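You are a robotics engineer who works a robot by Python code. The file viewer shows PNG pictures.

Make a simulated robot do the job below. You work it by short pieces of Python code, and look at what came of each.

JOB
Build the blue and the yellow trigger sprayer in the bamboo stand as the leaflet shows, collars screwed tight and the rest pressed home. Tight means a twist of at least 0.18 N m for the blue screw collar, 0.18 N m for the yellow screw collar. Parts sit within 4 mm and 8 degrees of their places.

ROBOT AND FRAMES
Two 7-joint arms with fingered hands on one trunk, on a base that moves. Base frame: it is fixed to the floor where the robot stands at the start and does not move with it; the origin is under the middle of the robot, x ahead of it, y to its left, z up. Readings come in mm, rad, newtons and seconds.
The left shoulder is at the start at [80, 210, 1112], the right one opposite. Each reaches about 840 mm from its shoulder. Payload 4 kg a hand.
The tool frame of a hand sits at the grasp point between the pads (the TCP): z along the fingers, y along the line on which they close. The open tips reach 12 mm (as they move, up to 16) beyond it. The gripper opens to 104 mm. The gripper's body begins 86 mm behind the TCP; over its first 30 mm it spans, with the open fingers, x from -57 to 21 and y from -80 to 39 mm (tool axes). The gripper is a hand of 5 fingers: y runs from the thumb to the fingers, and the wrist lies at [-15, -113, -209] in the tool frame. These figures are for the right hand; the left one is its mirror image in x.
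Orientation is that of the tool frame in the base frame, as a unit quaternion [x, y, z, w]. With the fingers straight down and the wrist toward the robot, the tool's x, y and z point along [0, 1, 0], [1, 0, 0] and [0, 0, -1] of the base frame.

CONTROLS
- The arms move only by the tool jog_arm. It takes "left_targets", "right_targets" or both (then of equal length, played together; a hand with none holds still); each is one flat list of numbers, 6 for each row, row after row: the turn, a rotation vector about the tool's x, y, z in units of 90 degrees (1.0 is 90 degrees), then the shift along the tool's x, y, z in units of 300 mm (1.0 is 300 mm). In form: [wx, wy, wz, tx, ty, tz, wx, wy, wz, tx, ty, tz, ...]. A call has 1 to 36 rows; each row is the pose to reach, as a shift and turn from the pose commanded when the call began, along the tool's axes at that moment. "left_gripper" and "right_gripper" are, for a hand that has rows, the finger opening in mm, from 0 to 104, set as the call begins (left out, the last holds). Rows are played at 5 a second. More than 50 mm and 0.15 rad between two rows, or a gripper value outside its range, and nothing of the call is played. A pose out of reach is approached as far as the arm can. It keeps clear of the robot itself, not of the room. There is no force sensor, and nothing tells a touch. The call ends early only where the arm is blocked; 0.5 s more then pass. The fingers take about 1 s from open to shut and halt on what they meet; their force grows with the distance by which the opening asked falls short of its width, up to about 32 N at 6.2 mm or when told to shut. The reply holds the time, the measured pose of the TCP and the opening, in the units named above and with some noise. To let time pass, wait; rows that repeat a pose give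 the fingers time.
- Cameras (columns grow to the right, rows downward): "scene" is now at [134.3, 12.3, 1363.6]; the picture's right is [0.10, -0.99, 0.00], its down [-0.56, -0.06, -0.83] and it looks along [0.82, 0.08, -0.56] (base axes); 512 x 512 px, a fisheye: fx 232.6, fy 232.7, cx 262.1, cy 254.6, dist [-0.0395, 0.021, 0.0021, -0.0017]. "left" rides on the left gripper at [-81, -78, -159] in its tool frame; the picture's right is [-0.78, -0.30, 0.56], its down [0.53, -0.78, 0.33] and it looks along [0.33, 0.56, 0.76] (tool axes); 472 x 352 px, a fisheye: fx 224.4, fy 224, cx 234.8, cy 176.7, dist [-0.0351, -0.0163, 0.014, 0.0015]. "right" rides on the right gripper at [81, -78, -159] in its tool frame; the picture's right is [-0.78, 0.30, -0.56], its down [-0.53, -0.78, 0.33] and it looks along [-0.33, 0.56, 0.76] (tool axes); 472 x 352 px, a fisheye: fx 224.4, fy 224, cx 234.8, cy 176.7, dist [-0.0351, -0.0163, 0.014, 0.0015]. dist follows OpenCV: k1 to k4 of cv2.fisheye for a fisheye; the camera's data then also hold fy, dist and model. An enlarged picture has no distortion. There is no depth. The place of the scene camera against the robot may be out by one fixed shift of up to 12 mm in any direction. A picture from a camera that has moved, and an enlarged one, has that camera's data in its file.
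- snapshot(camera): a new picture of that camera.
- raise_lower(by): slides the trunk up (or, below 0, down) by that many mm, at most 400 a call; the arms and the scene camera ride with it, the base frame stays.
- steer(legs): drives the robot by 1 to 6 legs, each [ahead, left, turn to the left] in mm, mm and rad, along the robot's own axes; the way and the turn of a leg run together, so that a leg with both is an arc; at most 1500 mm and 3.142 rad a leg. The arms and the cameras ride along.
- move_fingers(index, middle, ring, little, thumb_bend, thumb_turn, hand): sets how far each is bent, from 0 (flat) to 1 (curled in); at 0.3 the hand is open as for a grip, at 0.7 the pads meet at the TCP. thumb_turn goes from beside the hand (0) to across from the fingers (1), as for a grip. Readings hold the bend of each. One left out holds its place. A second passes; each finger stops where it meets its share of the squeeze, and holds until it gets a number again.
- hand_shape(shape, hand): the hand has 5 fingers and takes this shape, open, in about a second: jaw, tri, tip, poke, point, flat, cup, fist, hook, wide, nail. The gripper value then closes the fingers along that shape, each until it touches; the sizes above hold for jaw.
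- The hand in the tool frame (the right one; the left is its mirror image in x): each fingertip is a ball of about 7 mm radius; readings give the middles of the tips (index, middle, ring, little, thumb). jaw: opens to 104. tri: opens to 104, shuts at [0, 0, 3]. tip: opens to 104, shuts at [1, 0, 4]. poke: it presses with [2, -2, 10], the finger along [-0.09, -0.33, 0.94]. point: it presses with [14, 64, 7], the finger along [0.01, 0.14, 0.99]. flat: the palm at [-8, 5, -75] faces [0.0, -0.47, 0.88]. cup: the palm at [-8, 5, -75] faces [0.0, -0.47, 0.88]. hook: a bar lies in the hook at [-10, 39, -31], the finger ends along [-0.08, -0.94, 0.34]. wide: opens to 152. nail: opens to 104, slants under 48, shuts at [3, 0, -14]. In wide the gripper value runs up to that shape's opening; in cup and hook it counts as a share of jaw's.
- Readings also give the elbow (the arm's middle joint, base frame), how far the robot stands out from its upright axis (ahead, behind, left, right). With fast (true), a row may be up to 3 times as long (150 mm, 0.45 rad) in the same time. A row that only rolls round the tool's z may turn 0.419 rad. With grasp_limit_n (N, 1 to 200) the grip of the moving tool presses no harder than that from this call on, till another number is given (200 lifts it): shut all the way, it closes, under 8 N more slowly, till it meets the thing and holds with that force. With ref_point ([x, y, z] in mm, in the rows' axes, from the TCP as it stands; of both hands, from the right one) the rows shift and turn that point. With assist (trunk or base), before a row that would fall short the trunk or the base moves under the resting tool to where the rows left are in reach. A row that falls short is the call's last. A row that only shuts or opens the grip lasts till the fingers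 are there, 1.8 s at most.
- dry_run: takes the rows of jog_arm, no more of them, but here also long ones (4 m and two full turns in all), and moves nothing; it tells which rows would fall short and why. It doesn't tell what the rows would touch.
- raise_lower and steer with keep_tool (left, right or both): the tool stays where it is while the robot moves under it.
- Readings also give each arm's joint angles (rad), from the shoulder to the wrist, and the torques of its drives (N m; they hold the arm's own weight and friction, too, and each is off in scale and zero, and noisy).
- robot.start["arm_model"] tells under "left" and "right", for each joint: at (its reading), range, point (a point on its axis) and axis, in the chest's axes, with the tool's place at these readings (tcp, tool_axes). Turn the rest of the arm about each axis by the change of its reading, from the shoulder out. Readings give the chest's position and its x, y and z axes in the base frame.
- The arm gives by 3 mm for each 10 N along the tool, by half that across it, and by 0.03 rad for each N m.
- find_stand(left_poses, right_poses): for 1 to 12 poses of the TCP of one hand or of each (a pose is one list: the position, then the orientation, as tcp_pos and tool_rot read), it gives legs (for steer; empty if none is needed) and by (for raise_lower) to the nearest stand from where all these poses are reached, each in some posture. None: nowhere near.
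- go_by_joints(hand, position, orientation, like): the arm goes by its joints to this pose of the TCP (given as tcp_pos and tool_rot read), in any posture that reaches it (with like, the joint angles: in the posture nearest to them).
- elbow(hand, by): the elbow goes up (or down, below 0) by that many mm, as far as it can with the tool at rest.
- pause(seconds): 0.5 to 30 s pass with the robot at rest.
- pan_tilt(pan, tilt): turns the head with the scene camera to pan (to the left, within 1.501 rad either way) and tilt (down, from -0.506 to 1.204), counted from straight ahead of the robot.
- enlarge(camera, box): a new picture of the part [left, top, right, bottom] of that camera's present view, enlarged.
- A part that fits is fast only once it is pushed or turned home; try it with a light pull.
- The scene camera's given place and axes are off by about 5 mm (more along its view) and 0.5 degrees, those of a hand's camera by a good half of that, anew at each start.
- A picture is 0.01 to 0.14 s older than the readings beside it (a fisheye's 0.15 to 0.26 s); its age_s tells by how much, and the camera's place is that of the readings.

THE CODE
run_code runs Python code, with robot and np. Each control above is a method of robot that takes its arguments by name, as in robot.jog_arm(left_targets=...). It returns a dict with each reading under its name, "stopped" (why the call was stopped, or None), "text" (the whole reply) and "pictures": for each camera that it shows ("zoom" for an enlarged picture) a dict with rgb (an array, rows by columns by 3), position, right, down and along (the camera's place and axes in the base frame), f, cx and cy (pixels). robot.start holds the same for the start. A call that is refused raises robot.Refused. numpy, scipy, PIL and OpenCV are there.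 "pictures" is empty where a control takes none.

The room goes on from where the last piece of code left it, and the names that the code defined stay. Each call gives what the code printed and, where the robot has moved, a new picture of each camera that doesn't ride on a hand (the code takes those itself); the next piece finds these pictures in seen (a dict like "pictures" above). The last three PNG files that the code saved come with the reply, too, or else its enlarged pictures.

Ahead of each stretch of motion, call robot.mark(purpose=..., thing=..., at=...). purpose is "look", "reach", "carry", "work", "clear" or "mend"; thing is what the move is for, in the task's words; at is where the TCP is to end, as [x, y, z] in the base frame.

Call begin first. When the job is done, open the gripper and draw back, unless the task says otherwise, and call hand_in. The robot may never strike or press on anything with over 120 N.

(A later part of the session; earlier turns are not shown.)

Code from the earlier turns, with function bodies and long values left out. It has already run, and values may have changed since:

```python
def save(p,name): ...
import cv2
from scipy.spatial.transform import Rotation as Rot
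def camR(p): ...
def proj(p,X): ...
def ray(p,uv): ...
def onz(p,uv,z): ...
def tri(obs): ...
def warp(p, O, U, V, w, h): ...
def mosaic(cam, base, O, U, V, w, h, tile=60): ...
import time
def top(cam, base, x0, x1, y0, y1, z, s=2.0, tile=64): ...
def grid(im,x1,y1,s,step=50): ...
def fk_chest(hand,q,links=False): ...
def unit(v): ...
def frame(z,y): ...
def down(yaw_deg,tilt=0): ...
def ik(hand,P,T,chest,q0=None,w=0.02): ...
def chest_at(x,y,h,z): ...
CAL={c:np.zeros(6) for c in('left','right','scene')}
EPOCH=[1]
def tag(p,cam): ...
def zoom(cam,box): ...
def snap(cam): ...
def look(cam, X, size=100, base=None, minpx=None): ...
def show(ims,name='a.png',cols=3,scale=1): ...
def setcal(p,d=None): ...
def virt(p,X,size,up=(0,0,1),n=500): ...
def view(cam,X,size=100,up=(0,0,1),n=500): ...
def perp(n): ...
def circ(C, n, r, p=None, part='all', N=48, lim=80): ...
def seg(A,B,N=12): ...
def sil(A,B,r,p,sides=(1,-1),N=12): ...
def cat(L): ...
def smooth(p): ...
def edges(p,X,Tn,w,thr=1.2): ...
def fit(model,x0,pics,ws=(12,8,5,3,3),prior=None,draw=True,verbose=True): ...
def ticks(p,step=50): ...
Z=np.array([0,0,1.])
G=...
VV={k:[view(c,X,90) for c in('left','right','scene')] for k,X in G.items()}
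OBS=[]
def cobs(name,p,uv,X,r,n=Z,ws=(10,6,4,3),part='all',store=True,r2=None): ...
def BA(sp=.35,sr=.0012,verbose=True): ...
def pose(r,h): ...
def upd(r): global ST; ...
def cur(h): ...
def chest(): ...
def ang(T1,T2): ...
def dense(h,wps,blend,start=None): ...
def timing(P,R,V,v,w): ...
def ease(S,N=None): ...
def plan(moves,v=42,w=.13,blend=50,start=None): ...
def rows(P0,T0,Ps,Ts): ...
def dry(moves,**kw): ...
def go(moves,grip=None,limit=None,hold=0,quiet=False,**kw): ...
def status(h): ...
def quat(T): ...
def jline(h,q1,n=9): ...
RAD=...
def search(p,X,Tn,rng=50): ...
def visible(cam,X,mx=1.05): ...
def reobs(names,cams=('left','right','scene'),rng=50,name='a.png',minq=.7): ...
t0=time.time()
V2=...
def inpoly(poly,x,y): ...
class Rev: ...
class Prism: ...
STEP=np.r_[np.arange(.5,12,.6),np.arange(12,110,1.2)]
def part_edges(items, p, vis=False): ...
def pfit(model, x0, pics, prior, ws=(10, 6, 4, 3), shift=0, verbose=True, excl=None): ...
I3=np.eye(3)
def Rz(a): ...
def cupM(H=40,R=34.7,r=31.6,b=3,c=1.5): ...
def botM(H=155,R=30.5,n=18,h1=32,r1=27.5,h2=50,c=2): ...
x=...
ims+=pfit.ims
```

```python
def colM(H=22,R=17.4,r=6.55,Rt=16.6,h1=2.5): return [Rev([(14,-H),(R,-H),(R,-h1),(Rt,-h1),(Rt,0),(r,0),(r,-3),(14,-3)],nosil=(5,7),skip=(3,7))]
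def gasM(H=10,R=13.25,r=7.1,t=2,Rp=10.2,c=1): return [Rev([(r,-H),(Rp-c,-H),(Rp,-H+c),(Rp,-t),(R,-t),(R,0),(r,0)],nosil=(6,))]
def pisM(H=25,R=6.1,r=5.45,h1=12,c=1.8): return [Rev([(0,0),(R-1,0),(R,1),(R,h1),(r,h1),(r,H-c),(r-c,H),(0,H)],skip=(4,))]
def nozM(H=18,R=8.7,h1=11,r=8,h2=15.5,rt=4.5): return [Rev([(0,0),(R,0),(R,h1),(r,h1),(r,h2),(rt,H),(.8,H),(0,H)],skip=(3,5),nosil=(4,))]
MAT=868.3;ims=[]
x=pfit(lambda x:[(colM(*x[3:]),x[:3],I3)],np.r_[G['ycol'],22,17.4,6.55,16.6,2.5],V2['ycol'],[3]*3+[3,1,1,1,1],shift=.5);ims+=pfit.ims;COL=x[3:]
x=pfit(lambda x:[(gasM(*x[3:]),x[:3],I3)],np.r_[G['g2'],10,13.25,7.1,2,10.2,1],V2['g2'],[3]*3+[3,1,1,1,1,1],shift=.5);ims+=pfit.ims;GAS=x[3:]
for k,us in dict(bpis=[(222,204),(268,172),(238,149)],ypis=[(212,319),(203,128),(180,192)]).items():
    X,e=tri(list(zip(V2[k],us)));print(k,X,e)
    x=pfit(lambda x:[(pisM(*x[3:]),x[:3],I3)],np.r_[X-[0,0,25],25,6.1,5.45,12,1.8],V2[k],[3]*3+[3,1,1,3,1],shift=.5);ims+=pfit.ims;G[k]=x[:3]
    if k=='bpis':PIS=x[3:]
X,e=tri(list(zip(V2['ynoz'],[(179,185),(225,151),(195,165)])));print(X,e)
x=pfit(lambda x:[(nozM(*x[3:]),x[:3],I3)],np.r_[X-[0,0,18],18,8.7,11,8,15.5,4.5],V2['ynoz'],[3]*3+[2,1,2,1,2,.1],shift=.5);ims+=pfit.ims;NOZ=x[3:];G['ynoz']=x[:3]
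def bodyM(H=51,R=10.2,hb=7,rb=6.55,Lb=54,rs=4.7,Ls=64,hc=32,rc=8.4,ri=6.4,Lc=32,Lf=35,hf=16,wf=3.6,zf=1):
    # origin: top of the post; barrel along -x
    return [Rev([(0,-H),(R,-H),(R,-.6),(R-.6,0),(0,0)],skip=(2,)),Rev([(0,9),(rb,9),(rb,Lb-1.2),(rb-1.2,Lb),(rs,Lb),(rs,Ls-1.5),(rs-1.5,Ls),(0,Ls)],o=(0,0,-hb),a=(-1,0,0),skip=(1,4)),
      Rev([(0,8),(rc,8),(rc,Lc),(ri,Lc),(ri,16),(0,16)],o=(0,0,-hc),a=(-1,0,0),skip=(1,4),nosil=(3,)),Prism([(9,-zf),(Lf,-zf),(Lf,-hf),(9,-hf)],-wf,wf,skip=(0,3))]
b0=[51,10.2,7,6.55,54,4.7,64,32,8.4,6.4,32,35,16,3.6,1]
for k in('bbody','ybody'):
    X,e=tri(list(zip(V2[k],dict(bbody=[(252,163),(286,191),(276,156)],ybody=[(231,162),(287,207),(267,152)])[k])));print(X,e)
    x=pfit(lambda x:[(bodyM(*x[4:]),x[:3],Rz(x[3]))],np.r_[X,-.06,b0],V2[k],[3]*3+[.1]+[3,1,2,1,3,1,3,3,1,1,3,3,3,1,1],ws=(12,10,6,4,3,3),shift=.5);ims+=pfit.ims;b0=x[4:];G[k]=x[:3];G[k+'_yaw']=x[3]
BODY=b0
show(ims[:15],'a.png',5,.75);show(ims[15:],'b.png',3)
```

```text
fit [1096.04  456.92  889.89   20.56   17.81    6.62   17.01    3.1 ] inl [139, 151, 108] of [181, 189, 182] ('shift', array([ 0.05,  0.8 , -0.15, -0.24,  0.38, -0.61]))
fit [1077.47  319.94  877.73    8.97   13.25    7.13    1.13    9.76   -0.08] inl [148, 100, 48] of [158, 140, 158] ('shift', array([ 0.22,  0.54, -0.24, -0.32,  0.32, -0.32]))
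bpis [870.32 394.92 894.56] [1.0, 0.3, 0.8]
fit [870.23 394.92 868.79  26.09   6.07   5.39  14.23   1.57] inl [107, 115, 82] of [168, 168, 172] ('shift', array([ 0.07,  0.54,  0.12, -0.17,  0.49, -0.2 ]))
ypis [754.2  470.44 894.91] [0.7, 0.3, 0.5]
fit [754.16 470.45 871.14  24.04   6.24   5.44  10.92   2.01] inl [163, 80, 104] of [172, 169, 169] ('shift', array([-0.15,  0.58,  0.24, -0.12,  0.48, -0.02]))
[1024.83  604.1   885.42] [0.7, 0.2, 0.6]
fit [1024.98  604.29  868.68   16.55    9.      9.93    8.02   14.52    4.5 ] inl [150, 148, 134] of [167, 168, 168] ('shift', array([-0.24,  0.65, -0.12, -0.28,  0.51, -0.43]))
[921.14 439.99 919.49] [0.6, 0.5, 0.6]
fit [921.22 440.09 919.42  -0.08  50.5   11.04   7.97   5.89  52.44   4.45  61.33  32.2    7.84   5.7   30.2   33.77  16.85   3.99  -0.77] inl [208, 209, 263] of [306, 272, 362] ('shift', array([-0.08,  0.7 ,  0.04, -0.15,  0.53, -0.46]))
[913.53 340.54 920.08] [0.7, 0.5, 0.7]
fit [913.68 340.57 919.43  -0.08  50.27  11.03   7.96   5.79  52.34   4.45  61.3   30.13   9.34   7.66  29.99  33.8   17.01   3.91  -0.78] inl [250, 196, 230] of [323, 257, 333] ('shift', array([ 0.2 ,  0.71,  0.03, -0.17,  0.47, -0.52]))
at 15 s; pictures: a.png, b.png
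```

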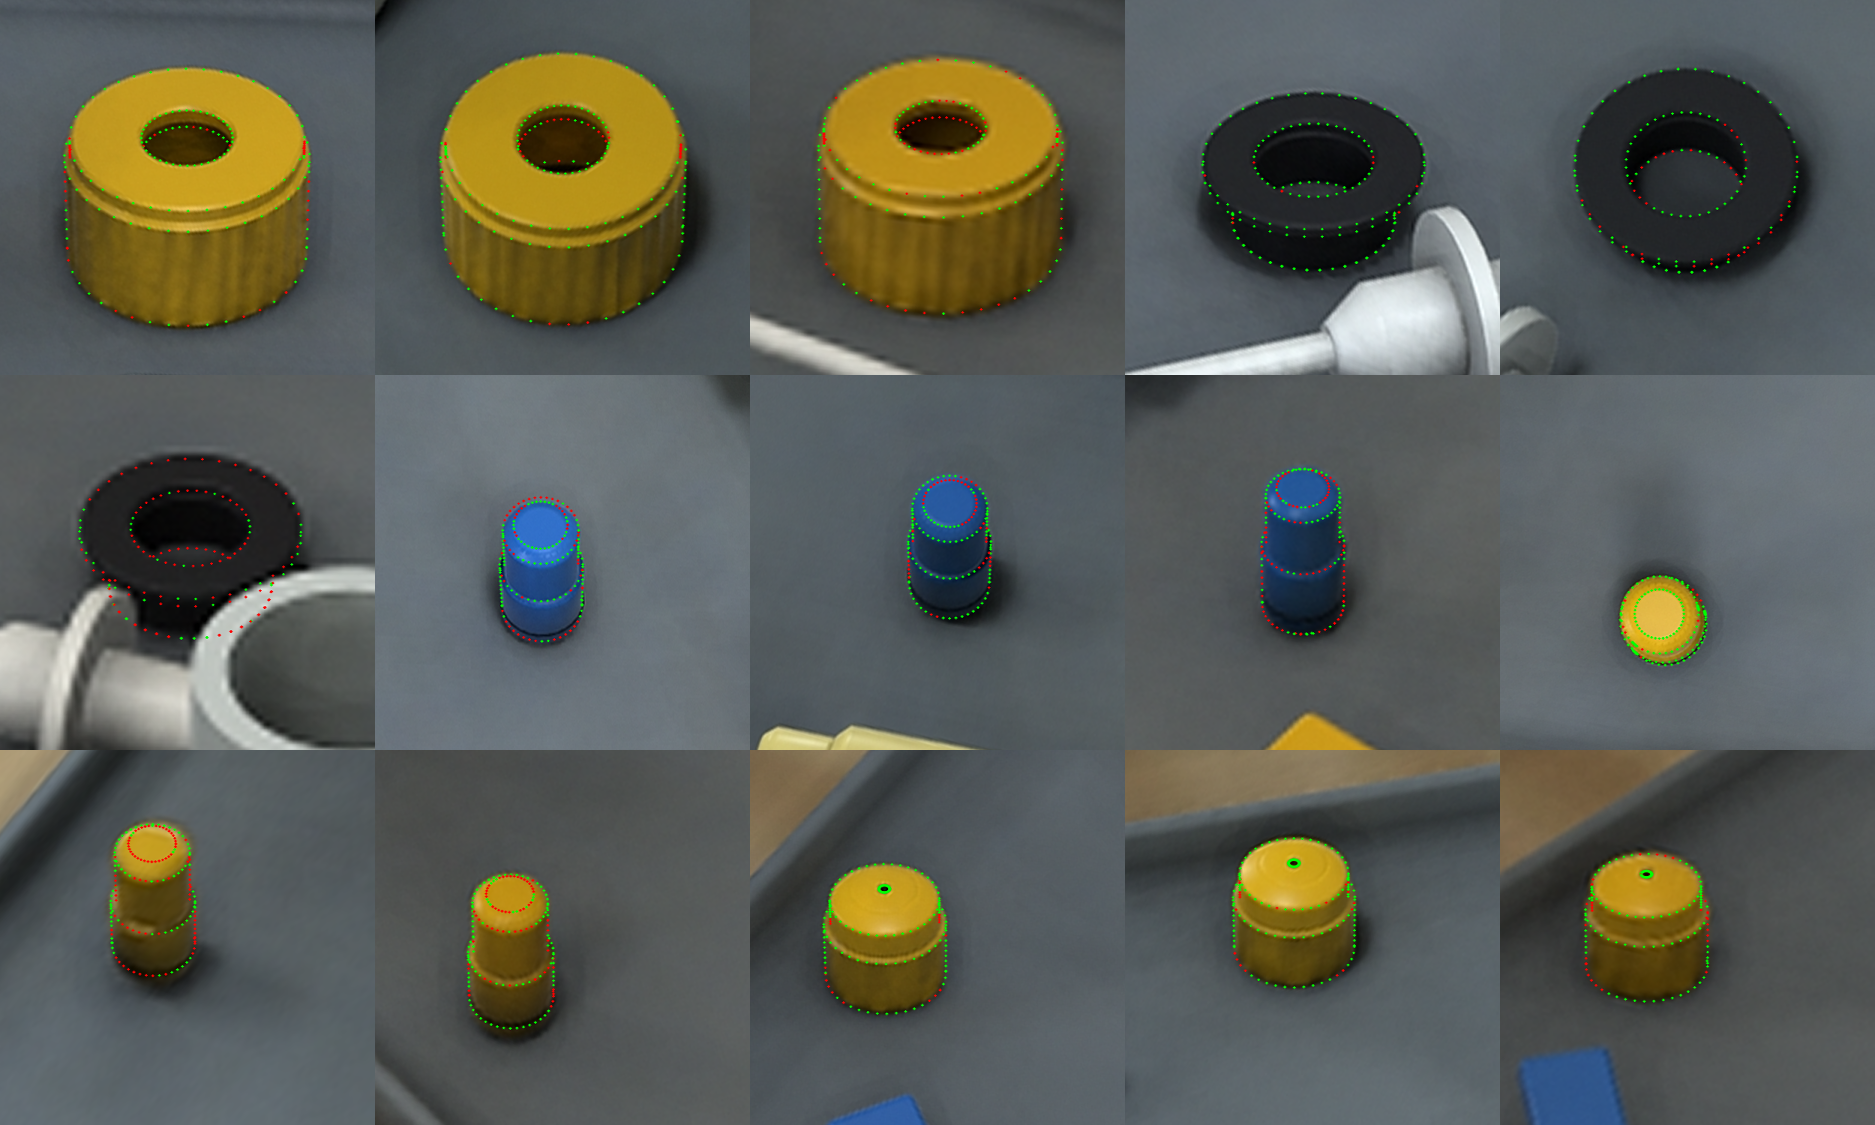

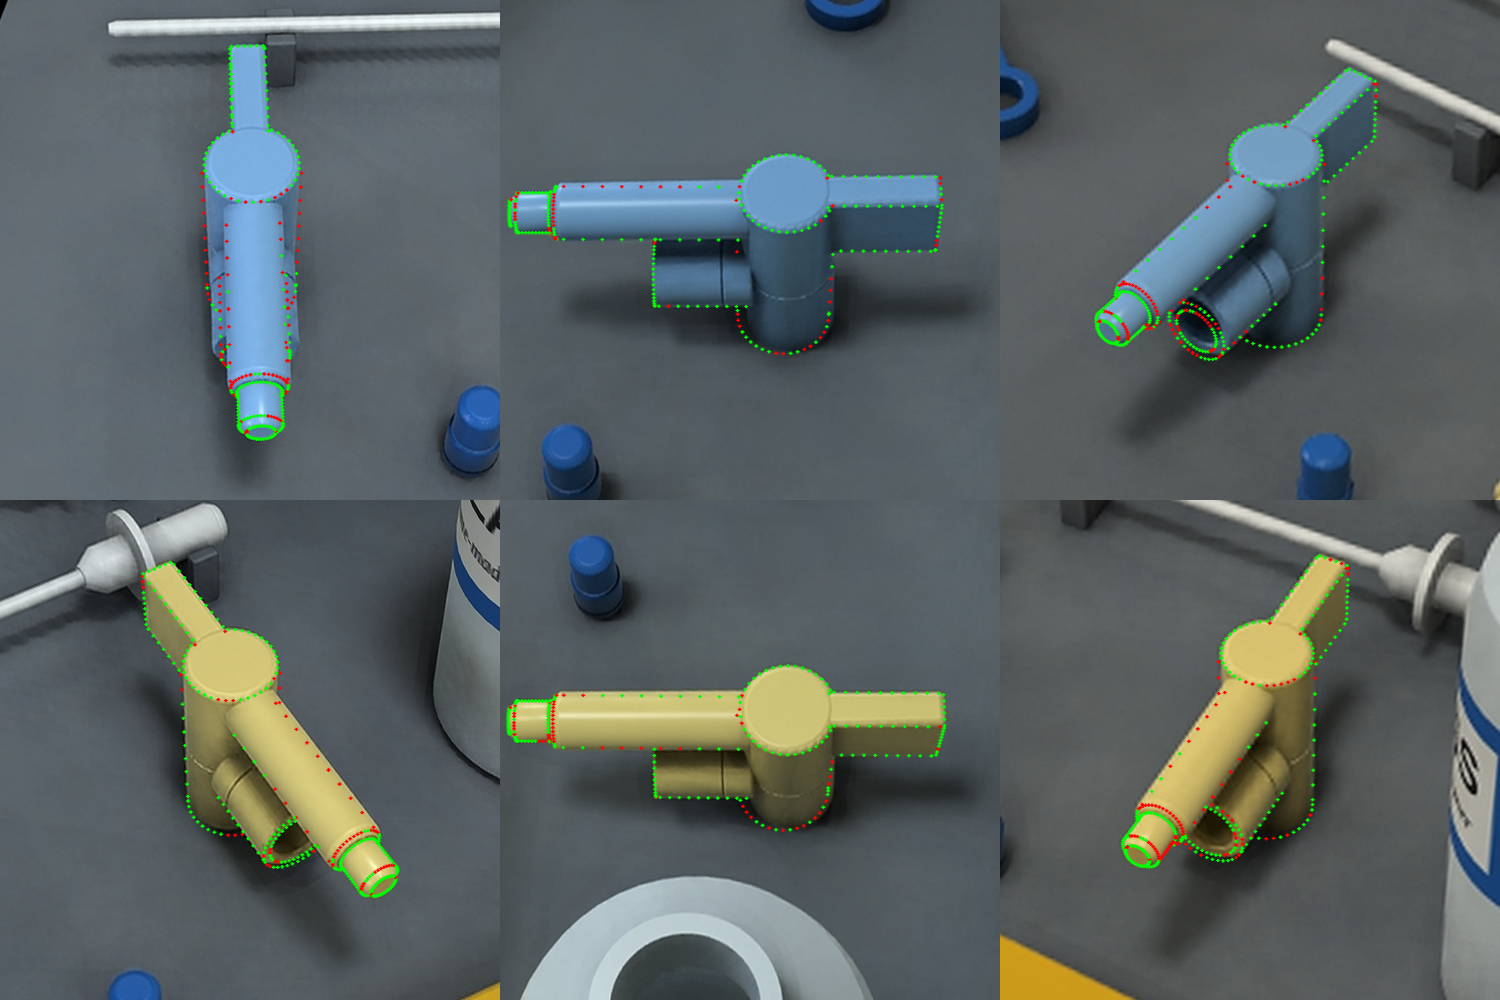

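```python
robot.mark(purpose='reach',thing='blue and yellow cups',at=[1014,217,905])
go({'left':[([801.3,556.6,935],down(10)),([801.3,556.6,905],None,20)],'right':[([1014.2,217.1,960],down(45)),([1014.2,217.1,905],None,20)]},grip={'left':94,'right':94})
status('left');status('right')
show([view('left',G['ycup'],150),view('scene',G['ycup'],150),view('right',G['bcup'],150),view('scene',G['bcup']+[-40,0,60],300)],'a.png',4)
```

```text
left t 16.4 rows 7 at [801.8 556.4 903.3] err [ 0.5 -0.2 -1.7] rot [-2.82 -0.25  5.25] open 93.7
right t 16.4 rows 7 at [1012.7  217.4  904.5] err [-1.5  0.3 -0.5] rot [-3.25  7.84 -0.49] open 96.7
left tri open 93.7 bend [0.34, 0.34, 0.95, 0.96, 0.33, 0.98] 
 tips [[-7.0, 54.5, 3.7], [8.8, 53.8, 4.3], [25.6, -6.0, -54.6], [36.0, -7.7, -61.8], [0.4, -55.2, 2.9]] 
 q [1.623, 1.012, -1.342, 1.784, 0.895, -1.244, 0.243] tq [0.56, 10.84, 3.46, 3.86, -0.17, 0.57, 0.09] elbow [401.0, 584.6, 1012.8] chest [335.6, 128.2, 1178.1]
right tri open 96.7 bend [0.35, 0.34, 0.95, 0.96, 0.33, 0.98] 
 tips [[8.0, 49.5, 4.5], [-8.8, 53.8, 3.6], [-25.0, -7.0, -55.1], [-35.7, -7.1, -61.4], [-0.2, -54.9, 2.9]] 
 q [-0.288, 1.333, -0.803, 0.377, 0.976, -0.986, -0.335] tq [-0.89, 18.3, 1.44, 5.53, 0.18, 0.85, 0.26] elbow [687.1, -31.0, 1093.3] chest [335.6, 128.2, 1178.1]
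at 16 s; pictures: scene, a.png
```

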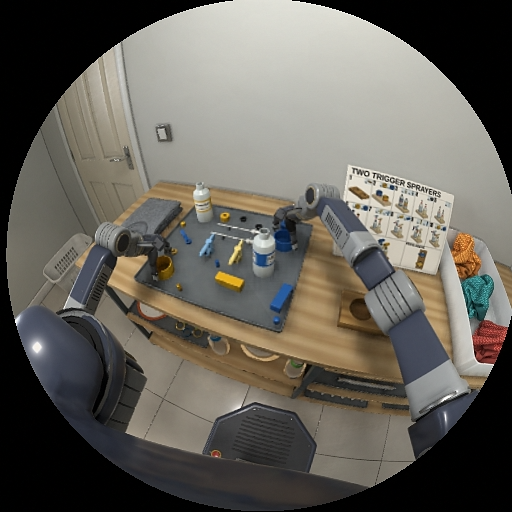

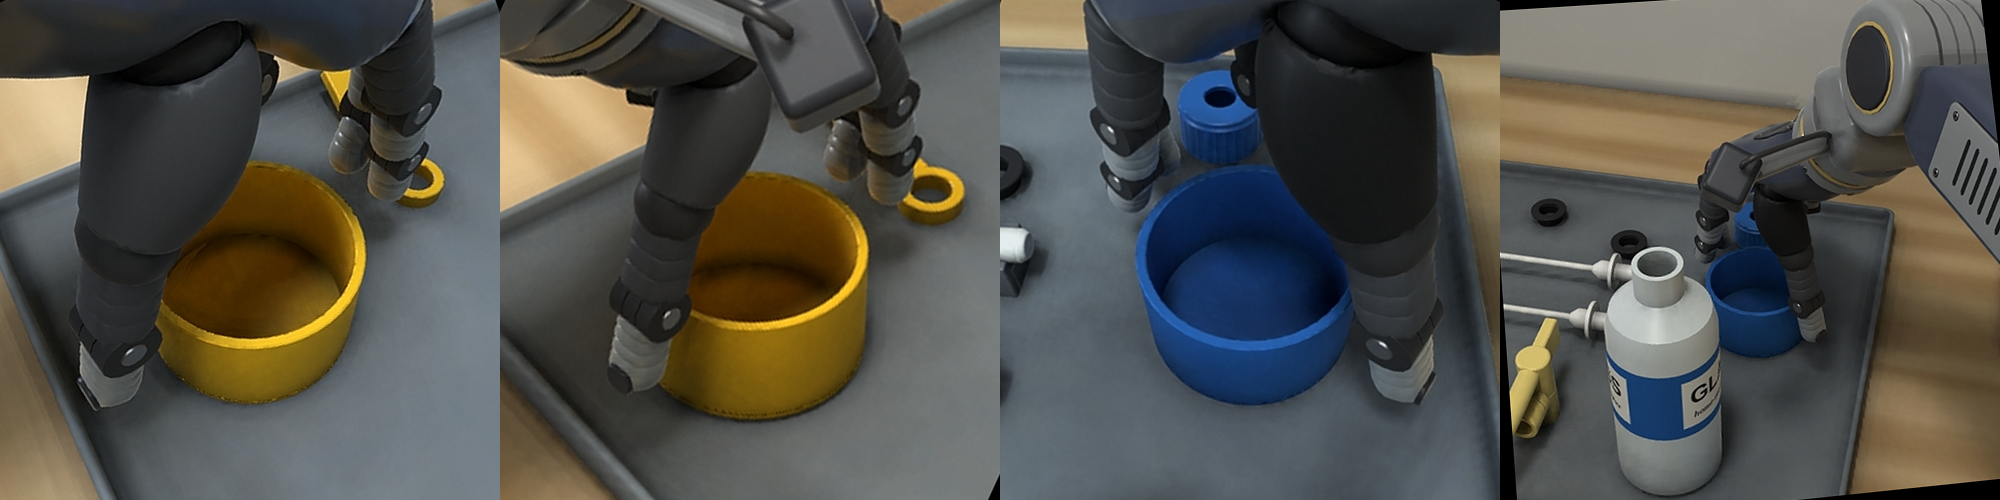

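```python
import inspect
def BA(sp=.5,sr=.001,verbose=True):
    names=sorted({o['name'] for o in OBS});names=[n for n in names if sum(o['name']==n for o in OBS)>1]
    ob=[o for o in OBS if o['name'] in names];eps=sorted({(o['pic']['cam'],o['pic']['ep']) for o in ob});cams=list(CAL)
    X0=[np.array(G[n],float) for n in names]
    R0_=[np.mean([o['ang']*np.linalg.norm(X-o['pic']['position']) for o in ob if o['name']==n]) for n,X in zip(names,X0)]
    x=np.r_[np.concatenate([CAL[c] for c in cams]),np.zeros(6*len(eps)),np.c_[X0,R0_].ravel()];k=18+6*len(eps)
    pri=np.r_[2.5,2.5,6,[.004]*3,2.5,2.5,6,[.004]*3,[8]*3,[.007]*3,([sp]*3+[sr]*3)*len(eps)]
    ix=[(cams.index(o['pic']['cam'])*6,18+6*eps.index((o['pic']['cam'],o['pic']['ep'])),k+4*names.index(o['name'])) for o in ob]
    def one(o,d,Xr):
        p=setcal(o['pic'],d);X=Xr[:3];D=np.linalg.norm(X-p['position']);e=(proj(p,X)[0]-o['uv'])/p['f']*D
        return np.r_[e/(.04+D*.0001),(o['ang']*D-Xr[3])/(.1+D*.0001)],np.linalg.norm(e)
    st=np.r_[[.01]*3,[1e-5]*3,[.01]*4]
    for it in range(6):
        H=np.zeros((len(x),len(x)));g=np.zeros(len(x));H[np.arange(k),np.arange(k)]=1/pri**2;g[:k]=x[:k]/pri**2;es=[]
        for o,(a,b,c) in zip(ob,ix):
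            y=np.r_[x[a:a+6]+x[b:b+6],x[c:c+4]];r,e=one(o,y[:6],y[6:]);es.append(e)
            J=np.stack([(one(o,(y+np.eye(10)[j]*st[j])[:6],(y+np.eye(10)[j]*st[j])[6:])[0]-r)/st[j] for j in range(10)],1)
            J=np.c_[J[:,:6],J];idx=np.r_[a:a+6,b:b+6,c:c+4];wt=1/(1+(r@r)/9) if it>0 else 1
            H[np.ix_(idx,idx)]+=wt*J.T@J;g[idx]+=wt*J.T@r
        x=x-np.linalg.solve(H+1e-9*np.eye(len(x)),g)
    sd=np.sqrt(np.diag(np.linalg.inv(H+1e-9*np.eye(len(x)))))
    for i,c in enumerate(cams):
        CAL[c]=x[6*i:6*i+6];print(c,x[6*i:6*i+3],x[6*i+3:6*i+6]*1000,'sd',sd[6*i:6*i+3],sd[6*i+3:6*i+6]*1000)
    for j,e in enumerate(eps):
        EPOFF[e]=x[18+6*j:24+6*j]
        if verbose: print(e,x[18+6*j:21+6*j],x[21+6*j:24+6*j]*1000)
    for j,n in enumerate(names):
        G[n]=x[k+4*j:k+4*j+3]
        if verbose: print(n,x[k+4*j:k+4*j+4],sd[k+4*j:k+4*j+3],np.array([e for e,o in zip(es,ob) if o['name']==n]))
    for o in OBS: setcal(o['pic'])
EPOFF={}
def setcal(p,d=None):
    d=CAL[p['cam']]+EPOFF.get((p['cam'],p['ep']),0) if d is None else d
    R0_=p['R0'];Rn=Rot.from_rotvec(d[3:]).as_matrix().T@R0_
    if 'Rrel' in p: Rn=p['Rrel']@Rn
    p['position']=p['p0']+R0_.T@d[:3];p['right'],p['down'],p['along']=Rn
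    return p
reobs(['ycol','bcol','g1','g2','bneck','yneck','btrig','ytrig','ycup','bcup','holeL'],minq=.6)
BA()
```

```text
ycol left [239.8 247.3] [6.54] 0.33 1.00
ycol right [263.1 250.9] [6.51] 0.21 1.00
ycol scene [254.3 243.8] [6.63] 0.40 0.96
bcol right [253.1 246.9] [6.54] 0.08 1.00
bcol scene [197.7 289.4] [6.31] 1.01 0.42
g1 right [260.8 249. ] [13.21  7.06] 0.26 0.98
g1 scene [253.7 244. ] [13.24  7.15] 0.72 0.73
g2 right [259.3 247.4] [13.19  7.11] 0.13 0.97
g2 scene [253.1 244. ] [13.23  7.19] 0.69 0.78
bneck scene [252.9 245.6] [10.41 13.55] 0.25 1.00
yneck scene [254.4 243.9] [10.33 13.51] 0.30 1.00
btrig left [243.  242.6] [6.91] 0.16 1.00
btrig scene [254.6 244.6] [6.85] 0.26 0.96
ytrig left [244.5 241.7] [6.99] 0.15 0.69
ytrig scene [254.4 244.8] [6.87] 0.25 0.92
ycup left [249.7 242.8] [31.46 34.53] 0.13 0.64
ycup scene [252.4 246.4] [31.58 34.75] 0.18 0.64
bcup right [250.9 246.1] [31.29 34.33] 0.16 0.73
bcup scene [251.5 246.7] [31.45 34.74] 0.27 0.69
holeL scene [250.5 247.8] [35.8] 0.35 0.65
left [-0.06  0.02 -7.93] [-2.24 -6.07  0.65] sd [1.44 1.09 2.06] [1.64 1.56 2.06]
right [-1.4   0.09  1.67] [0.21 1.04 0.35] sd [1.47 1.11 2.14] [1.69 1.32 1.96]
scene [1.13 2.1  1.25] [-2.8   2.69 -2.67] sd [1.17 1.78 2.02] [1.35 1.81 1.99]
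('left', 1) [-0.18  0.2  -0.3 ] [-0.87 -0.15  0.67]
('left', 5) [-0.39 -0.44  0.4 ] [ 0.51 -0.92 -0.27]
('left', 6) [ 0.57  0.24 -0.16] [ 0.21  0.69 -0.36]
('right', 1) [ 0.03 -0.07  0.01] [-0.14  0.38  1.08]
('right', 5) [0.29 0.34 0.74] [-0.2   0.54 -0.01]
('right', 6) [-0.38 -0.26 -0.74] [ 0.35 -0.86 -1.05]
('scene', 1) [ 0.14 -0.15 -0.15] [0.82 0.53 0.79]
('scene', 5) [ 0.02  0.09 -0.01] [-0.46 -0.25 -0.35]
('scene', 6) [-0.16  0.07  0.16] [-0.42 -0.23 -0.5 ]
bcol [1106.01  228.45  890.2     6.57] [1.31 1.24 2.62] [0.23 0.06 0.08 0.07 0.05 0.1  0.03]
bcup [1015.53  217.5   907.87   31.65] [1.21 1.11 2.6 ] [0.11 0.04 0.02 0.02 0.11 0.02 0.06]
bneck [ 891.95  255.17 1022.97   10.43] [1.02 0.93 2.53] [0.06 0.04 0.03 0.01 0.01 0.03]
btrig [947.03 540.16 874.51   6.91] [1.13 1.1  2.54] [0.02 0.09 0.01 0.04 0.05 0.07 0.06 0.06]
g1 [1108.25  388.64  878.15   13.3 ] [1.24 1.26 2.59] [0.04 0.08 0.04 0.01 0.02 0.04 0.02 0.01]
g2 [1078.84  320.54  877.9    13.29] [1.22 1.2  2.59] [0.03 0.05 0.07 0.04 0.02 0.04 0.07 0.07]
holeL [806.1  -41.8  889.42  35.99] [1.37 1.08 2.7 ] [0.05 0.01 0.05 0.05 0.04]
holeR [ 789.17 -157.32  903.53   34.97] [15.11 13.81 22.86] [0.05 0.05]
ycol [1097.1   457.72  890.26    6.6 ] [1.23 1.25 2.57] [0.05 0.02 0.03 0.04 0.06 0.06 0.03 0.01 0.02]
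ycup [801.77 557.38 907.27  31.65] [1.04 1.   2.54] [0.09 0.02 0.07 0.03 0.06]
yneck [1086.92  537.51 1023.95   10.37] [1.23 1.23 2.51] [0.06 0.01 0.02 0.04 0.08 0.03]
ytrig [887.89 568.05 874.1    6.91] [1.11 1.06 2.54] [0.06 0.08 0.08 0.04 0.05 0.01 0.08 0.08]
at 16 s; pictures: a.png
```

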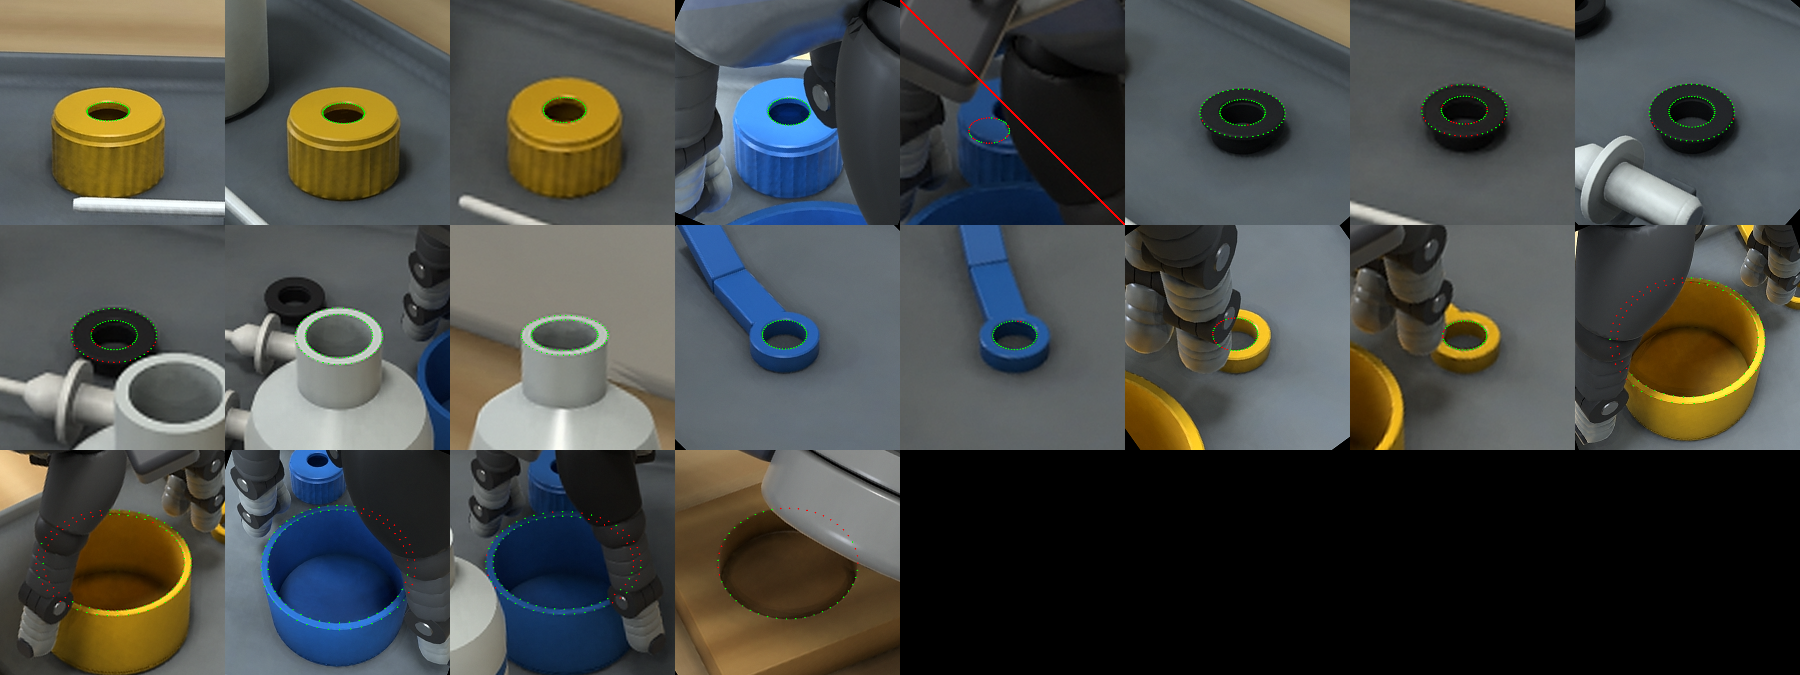

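```python
def grip(g,limit=None,n=1):
    a={}
    for h,v in g.items(): a[h+'_targets']=[0.]*6*n;a[h+'_gripper']=float(v)
    if limit: a['grasp_limit_n']=limit
    r=upd(robot.jog_arm(**a))
    for h in g: print(h,'t',r['t'],'open',r[h+'_opening'],'tips',r[h+'_fingertips'],'at',r[h+'_tcp_pos'])
def tiltR(a,b): return Rot.from_rotvec([a,b,0]).as_matrix()
CUP=cupM(40,34.75,31.65,3.6,1.4)
def locate(M,P,R=None,cams=('left','right','scene'),size=110,off=(0,0,0),free=(3,3,3,.05,.05,1e-4),ws=(14,9,5,3),shift=.5,name='a.png',rng=0,extra=None,excl=None,up=(0,0,1),pics=None):
    R=I3 if R is None else R;P=np.array(P,float);C=P+R@np.array(off,float)
    pics=pics or [view(c,C,size,up) for c in cams if visible(c,C,1.1)]
    if rng:
        ob=[]
        for p in pics:
            X,T,v=part_edges([(M,P,R)],p,True);ob.append((p,proj(p,C)[0]+search(p,X[v],T[v],rng)))
        P=P+((tri(ob)[0] if len(ob)>1 else ob[0][0]['position']+ray(*ob[0])*np.linalg.norm(C-ob[0][0]['position']))-C)
    m=lambda x:[(M,x[:3],R@Rot.from_rotvec(x[3:6]).as_matrix())]+[e+(False,) for e in(extra or [])]
    x=pfit(m,np.r_[P,0,0,0],pics,free,ws,shift,False,excl);Rn=m(x)[0][2];locate.pics=pics
    print('loc',x[:3],'sd',pfit.sd[:3],'zaxis',Rn[:,2]*100,'xaxis',Rn[:,0]*100,'inl',pfit.n,'sh',pfit.shift)
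    if name: show(pfit.ims,name)
    return x[:3],Rn
def inhand(h,P,R):
    p,T=cur(h);o=(T.T@(P-p),T.T@R);print(' in hand',o[0],'z',o[1][:,2]*100,'x',o[1][:,0]*100);return o
robot.mark(purpose='reach',thing='blue and yellow cups',at=[1014,217,905])
grip({'left':0,'right':0})
P,R=locate(CUP,G['ycup'],cams=('left','scene'),off=(0,0,-18),name='a.png');HL=inhand('left',P,R)
P,R=locate(CUP,G['bcup'],cams=('right','scene'),off=(0,0,-18),name='b.png');HR=inhand('right',P,R)
```

```text
left t 18.5 open 53.3 tips [[-8.9, 36.6, 3.7], [9.2, 38.8, 4.0], [25.3, -6.9, -60.9], [35.4, -8.5, -66.4], [0.0, -39.3, 3.4]] at [801.7, 556.5, 903.4]
right t 18.5 open 62.0 tips [[8.0, 41.3, 6.3], [-9.9, 39.7, 4.1], [-25.2, -6.7, -61.2], [-36.0, -6.6, -66.3], [2.0, -34.2, 3.2]] at [1012.7, 217.2, 904.6]
loc [801.7  558.2  907.64] sd [0.39 0.38 0.42] zaxis [-0.8  -1.67 99.98] xaxis [100.    -0.01   0.8 ] inl [87, 88] sh [-0.07 -0.18  0.07  0.16]
 in hand [ 1.66  0.3  -4.25] z [ -1.78  -1.11 -99.98] x [-17.89  98.38  -0.77]
loc [1016.1   218.79  907.48] sd [0.37 0.36 0.34] zaxis [ -0.53   0.05 100.  ] xaxis [100.     0.     0.53] inl [99, 81] sh [-0.11  0.1   0.09 -0.1 ]
 in hand [-1.27  3.51 -2.9 ] z [  0.55  -1.04 -99.99] x [-70.67  70.74  -1.13]
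at 18 s; pictures: scene, a.png, b.png
```

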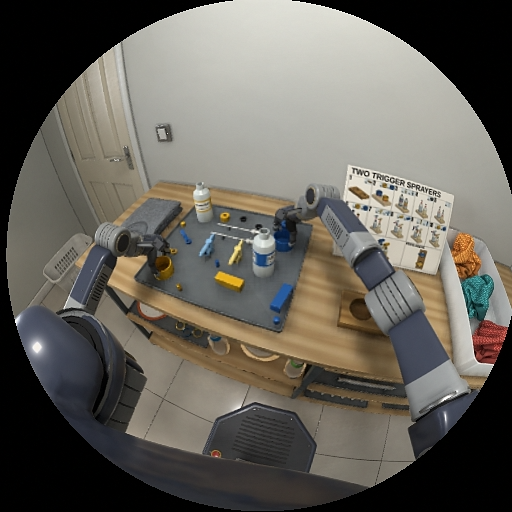

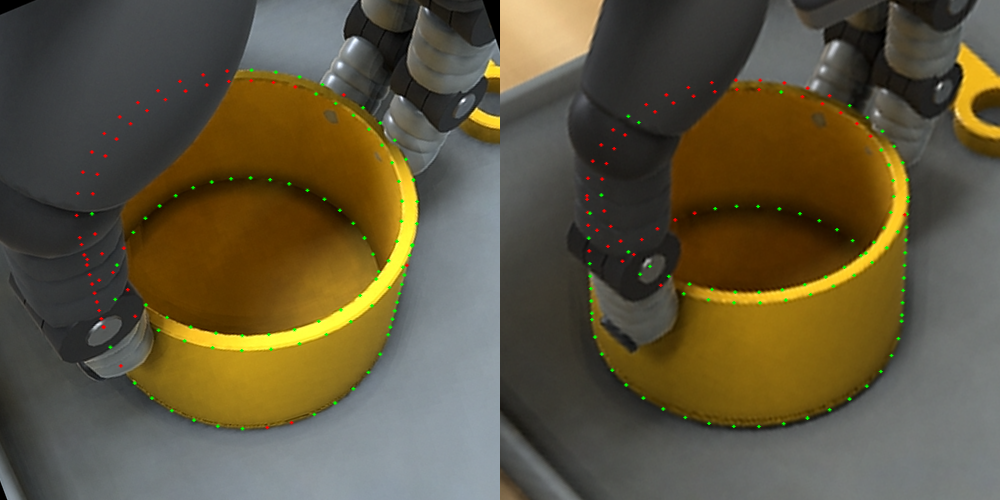

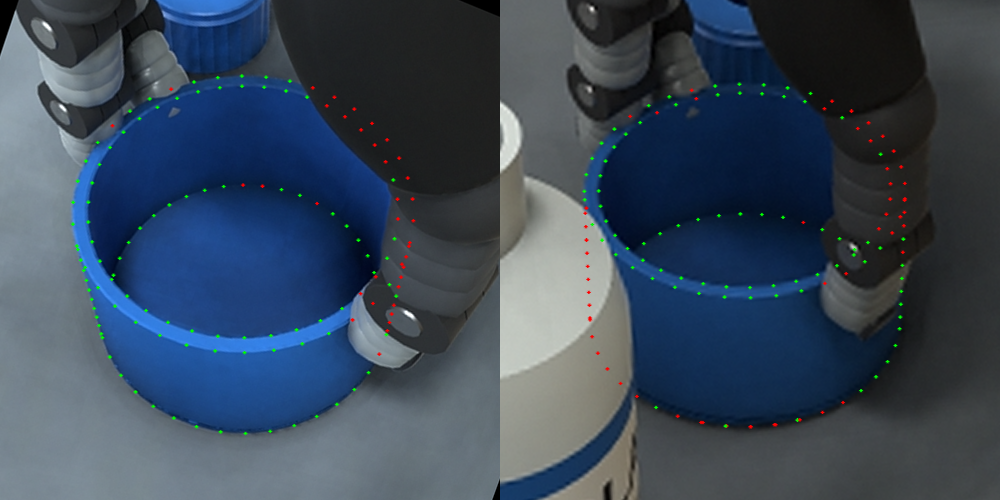

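```python
def tcp_for(H,P,R=None,T=None):
    # tool pose that puts the held part at P; T fixes the tool's orientation
    if T is None: T=R@H[1].T
    return np.array(P,float)-T@H[0],T
def align(H,T,axis,local=Z):
    a=T@H[1]@local;c=np.cross(a,unit(axis));s=np.linalg.norm(c)
    return Rot.from_rotvec(c/max(s,1e-9)*np.arctan2(s,a@unit(axis))).as_matrix()@T
robot.mark(purpose='carry',thing='blue cup',at=[806,-42,940])
Pt,Tt=tcp_for(HR,G['holeL']+[0,0,52],T=down(30))
mv={'right':[([1013,214,965],None),([975,120,975],down(42)),(Pt+[0,0,25],Tt),(Pt,Tt,20)],'left':[([800,555,985],None),([755,400,1010],down(-25)),([760,200,1010],down(-60))]}
dry(mv);go(mv,blend=40)
status('right');status('left')
```

```text
13 rows: every row is in reach
left fingertips at the last pose, as now bent (base frame): [[769.0, 164.0, 1004.0], [785.0, 171.0, 1004.0], [777.0, 218.0, 1070.0], [786.0, 224.0, 1075.0], [739.0, 233.0, 1006.0]]
right fingertips at the last pose, as now bent (base frame): [[834.0, -16.0, 933.0], [842.0, -32.0, 935.0], [809.0, -69.0, 1000.0], [815.0, -78.0, 1004.0], [771.0, -59.0, 936.0]]
right t 22.3 rows 13 at [802.4 -43.3 938.8] err [-0.02 -0.85  0.28] rot [1.   1.73 4.44] open 59.9
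left t 22.3 rows 13 at [ 758.9  199.2 1007.7] err [-1.1 -0.8 -2.3] rot [ 2.45 -1.41  2.24] open 52.6
right tri open 59.9 bend [0.42, 0.45, 1.0, 1.0, 0.54, 1.0] 
 tips [[8.0, 41.3, 6.3], [-8.8, 40.2, 3.9], [-24.9, -3.7, -65.9], [-36.7, -6.4, -70.3], [-1.4, -36.1, 2.4]] 
 q [0.799, 0.784, -0.991, 1.925, 0.813, -1.58, 0.037] tq [-0.53, 9.1, 3.11, 3.58, -0.03, 0.98, 0.15] elbow [523.6, -248.9, 955.0] chest [335.2, 127.4, 1177.4]
left tri open 52.6 bend [0.48, 0.47, 1.0, 1.0, 0.53, 0.98] 
 tips [[-8.0, 36.3, 2.9], [8.2, 37.5, 3.9], [24.9, -5.4, -65.3], [36.0, -4.5, -69.6], [-3.2, -39.5, 3.3]] 
 q [0.866, 1.309, -1.206, 1.986, 1.429, -1.36, 0.044] tq [0.32, 10.51, 3.21, 0.97, -0.04, 0.68, 0.09] elbow [607.2, 556.5, 1090.7] chest [335.2, 127.4, 1177.4]
at 22 s; pictures: scene
```

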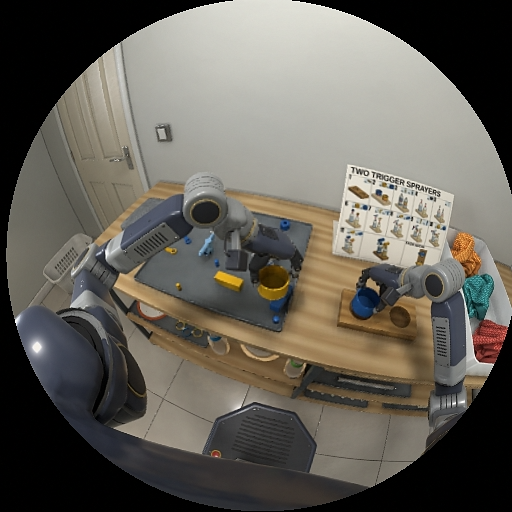

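```python
class Hole:
    def __init__(s,o,r,d): s.o=np.array(o,float);s.r=r;s.d=d
    def edges(s,cam): return [circ(s.o,Z,s.r,N=60),circ(s.o-[0,0,s.d],Z,s.r,N=60)]
    def inside(s,X): return np.zeros(X.shape[:-1],bool)
class Block(Prism):
    def inside(s,X):
        m=Prism.inside(s,X)
        for h in s.holes: m&=~((np.hypot(X[...,0]-h.o[0],X[...,1]-h.o[1])<h.r+.1)&(X[...,2]>-h.d-.1))
        return m
def standM(L=123.7,r=36,d=15,wx=55,ey=55,H=24):
    hs=[Hole((0,0,0),r,d),Hole((0,-L,0),r,d)];b=Block([(-wx,0),(wx,0),(wx,-H),(-wx,-H)],-L-ey,ey);b.holes=hs;return hs+[b]
def held(h,H):
    p,T=cur(h);return p+T@H[0],T@H[1]
Pc,Rc=held('right',HR)
pics=[view(c,(G['holeL']*2+[797,-165,890])/3,280,n=700) for c in('left','right','scene')]
x=pfit(lambda x:[(standM(*x[4:]),x[:3],Rz(x[3])),(CUP,Pc,Rc,False)],np.r_[G['holeL'],-.064,123.7,36,15,55,55,24],pics,[2]*3+[.03,2,1,3,4,4,4],ws=(12,9,6,4,3),shift=.5);STD=x[4:];STP=(x[:3],Rz(x[3]));show(pfit.ims,'a.png')
P,R=locate(CUP,Pc,Rc,off=(0,0,-25),name='b.png',size=120);HR=inhand('right',P,R)
```

```text
fit [805.99 -41.43 889.71  -0.06 124.44  35.93  18.83  54.99  57.63  27.47] inl [139, 153, 182] of [197, 180, 202] ('shift', array([ 2.03,  0.27, -1.31, -1.02, -0.2 , -0.19]))
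loc [806.44 -43.72 941.38] sd [0.31 0.31 0.33] zaxis [ 1.03 -3.52 99.93] xaxis [ 96.71 -25.36  -1.89] inl [116, 98, 106] sh [ 1.92  0.71 -0.66 -1.32 -0.27 -0.37]
 in hand [-2.39  3.28 -2.59] z [ -3.38  -0.98 -99.94] x [-70.63  70.77   1.69]
at 22 s; pictures: b.png
```

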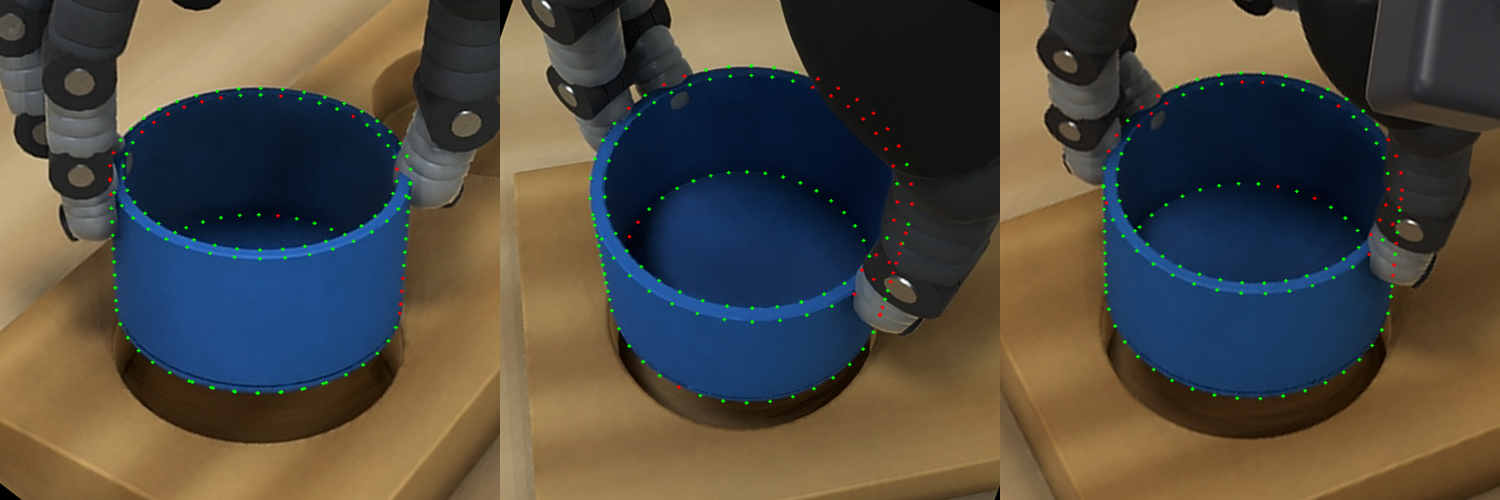

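```python
G['holeR']=STP[0]+STP[1]@[0,-STD[0],0];G['hc1']=P;RAD['hc1']=(31.65,34.75);G['hc2']=held('left',HL)[0];RAD['hc2']=(31.65,34.75)
reobs(['holeR','hc1','hc2','bneck','bcol','g2','g1','ycol','yneck','btrig','ytrig'],minq=.55,name='c.png',rng=30)
BA(verbose=False);print({k:v for k,v in EPOFF.items() if k[1]==EPOCH[0]})
x=pfit(lambda x:[(standM(*x[4:]),x[:3],Rz(x[3])),(CUP,Pc,Rc,False)],np.r_[G['holeL'],-.06,STD],pics,[2]*3+[.03,2,1,3,4,4,4],ws=(9,6,4,3),shift=.3);STD=x[4:];STP=(x[:3],Rz(x[3]));show(pfit.ims,'a.png')
P,R=locate(CUP,P,R,off=(0,0,-25),name='b.png',pics=locate.pics,shift=.3);HR=inhand('right',P,R);print('bottom',P-R[:,2]*40)
```

```text
holeR left [260.6 250.1] [36.02] 0.32 0.77
holeR right [242.6 246.6] [35.87] 0.17 0.98
holeR scene [248.9 248.8] [35.93] 0.33 0.92
hc1 left [259.9 250.5] [31.97 34.57] 0.86 0.55
hc1 right [242.6 243. ] [31.04 33.91] 0.86 0.60
hc1 scene [252.  242.6] [32.41 35.43] 0.32 0.61
hc2 left [246.7 257.9] [32.28 35.36] 0.34 0.58
hc2 scene [250.4 245.6] [32.02 35.14] 0.67 0.73
bneck left [239.4 280.1] [10.94 12.81] 0.72 0.12
bneck scene [246.7 232.5] [10.64 13.62] 0.85 0.41
bcol left [243.5 255.5] [6.55] 9.00 0.00
bcol right [256.6 245.4] [6.44] 0.57 1.00
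bcol scene [250.8 245.6] [6.55] 0.48 0.88
g2 left [247.5 234.3] [13.29  7.1 ] 0.00 0.01
g2 right [257.5 245.7] [13.38  6.93] 0.54 0.92
g2 scene [218.8 236.7] [13.94  7.05] 1.02 0.32
g1 left [233.5 264.9] [12.94  6.74] 0.63 0.50
g1 scene [275.1 246.9] [13.07  7.1 ] 0.07 0.05
ycol left [234.7 263.7] [6.52] 0.43 0.85
ycol scene [279.2 280.1] [5.94] 1.07 0.21
yneck scene [282.6 270.7] [10.99 13.71] 0.94 0.25
btrig scene [252.2 246.5] [6.88] 0.24 0.98
ytrig scene [252.1 246.4] [6.91] 0.21 0.98
left [-1.5   1.09 -7.06] [-4.27 -6.29  0.23] sd [1.35 0.95 1.94] [1.34 1.14 1.45]
right [-3.04 -1.51  1.52] [ 0.51 -0.44 -0.84] sd [1.38 1.01 2.01] [1.3  1.14 1.44]
scene [-0.23  1.25  2.07] [-4.33  1.08 -3.63] sd [0.82 1.72 1.88] [1.05 1.51 1.4 ]
{('left', 8): array([-0.45, -0.09,  0.49, -0.  , -0.  ,  0.  ]), ('right', 8): array([-0.51,  0.41, -1.01, -0.  , -0.  ,  0.  ]), ('scene', 8): array([-0.07,  0.03, -0.12, -0.  , -0.  , -0.  ])}
fit [805.57 -38.71 890.47  -0.06 124.1   35.84  18.9   54.69  57.56  27.06] inl [172, 160, 183] of [196, 181, 203] ('shift', array([ 0.01, -0.28, -0.08,  0.14, -0.03,  0.1 ]))
loc [806.53 -41.23 941.34] sd [0.22 0.2  0.25] zaxis [ 1.19 -3.68 99.93] xaxis [ 96.71 -25.35  -2.08] inl [120, 98, 105] sh [ 0.12 -0.17 -0.17  0.18 -0.09 -0.08]
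 in hand [-0.29  4.61 -2.55] z [ -3.6   -0.93 -99.93] x [-70.63  70.77   1.89]
bottom [806.06 -39.75 901.37]
at 22 s; pictures: c.png, b.png
```

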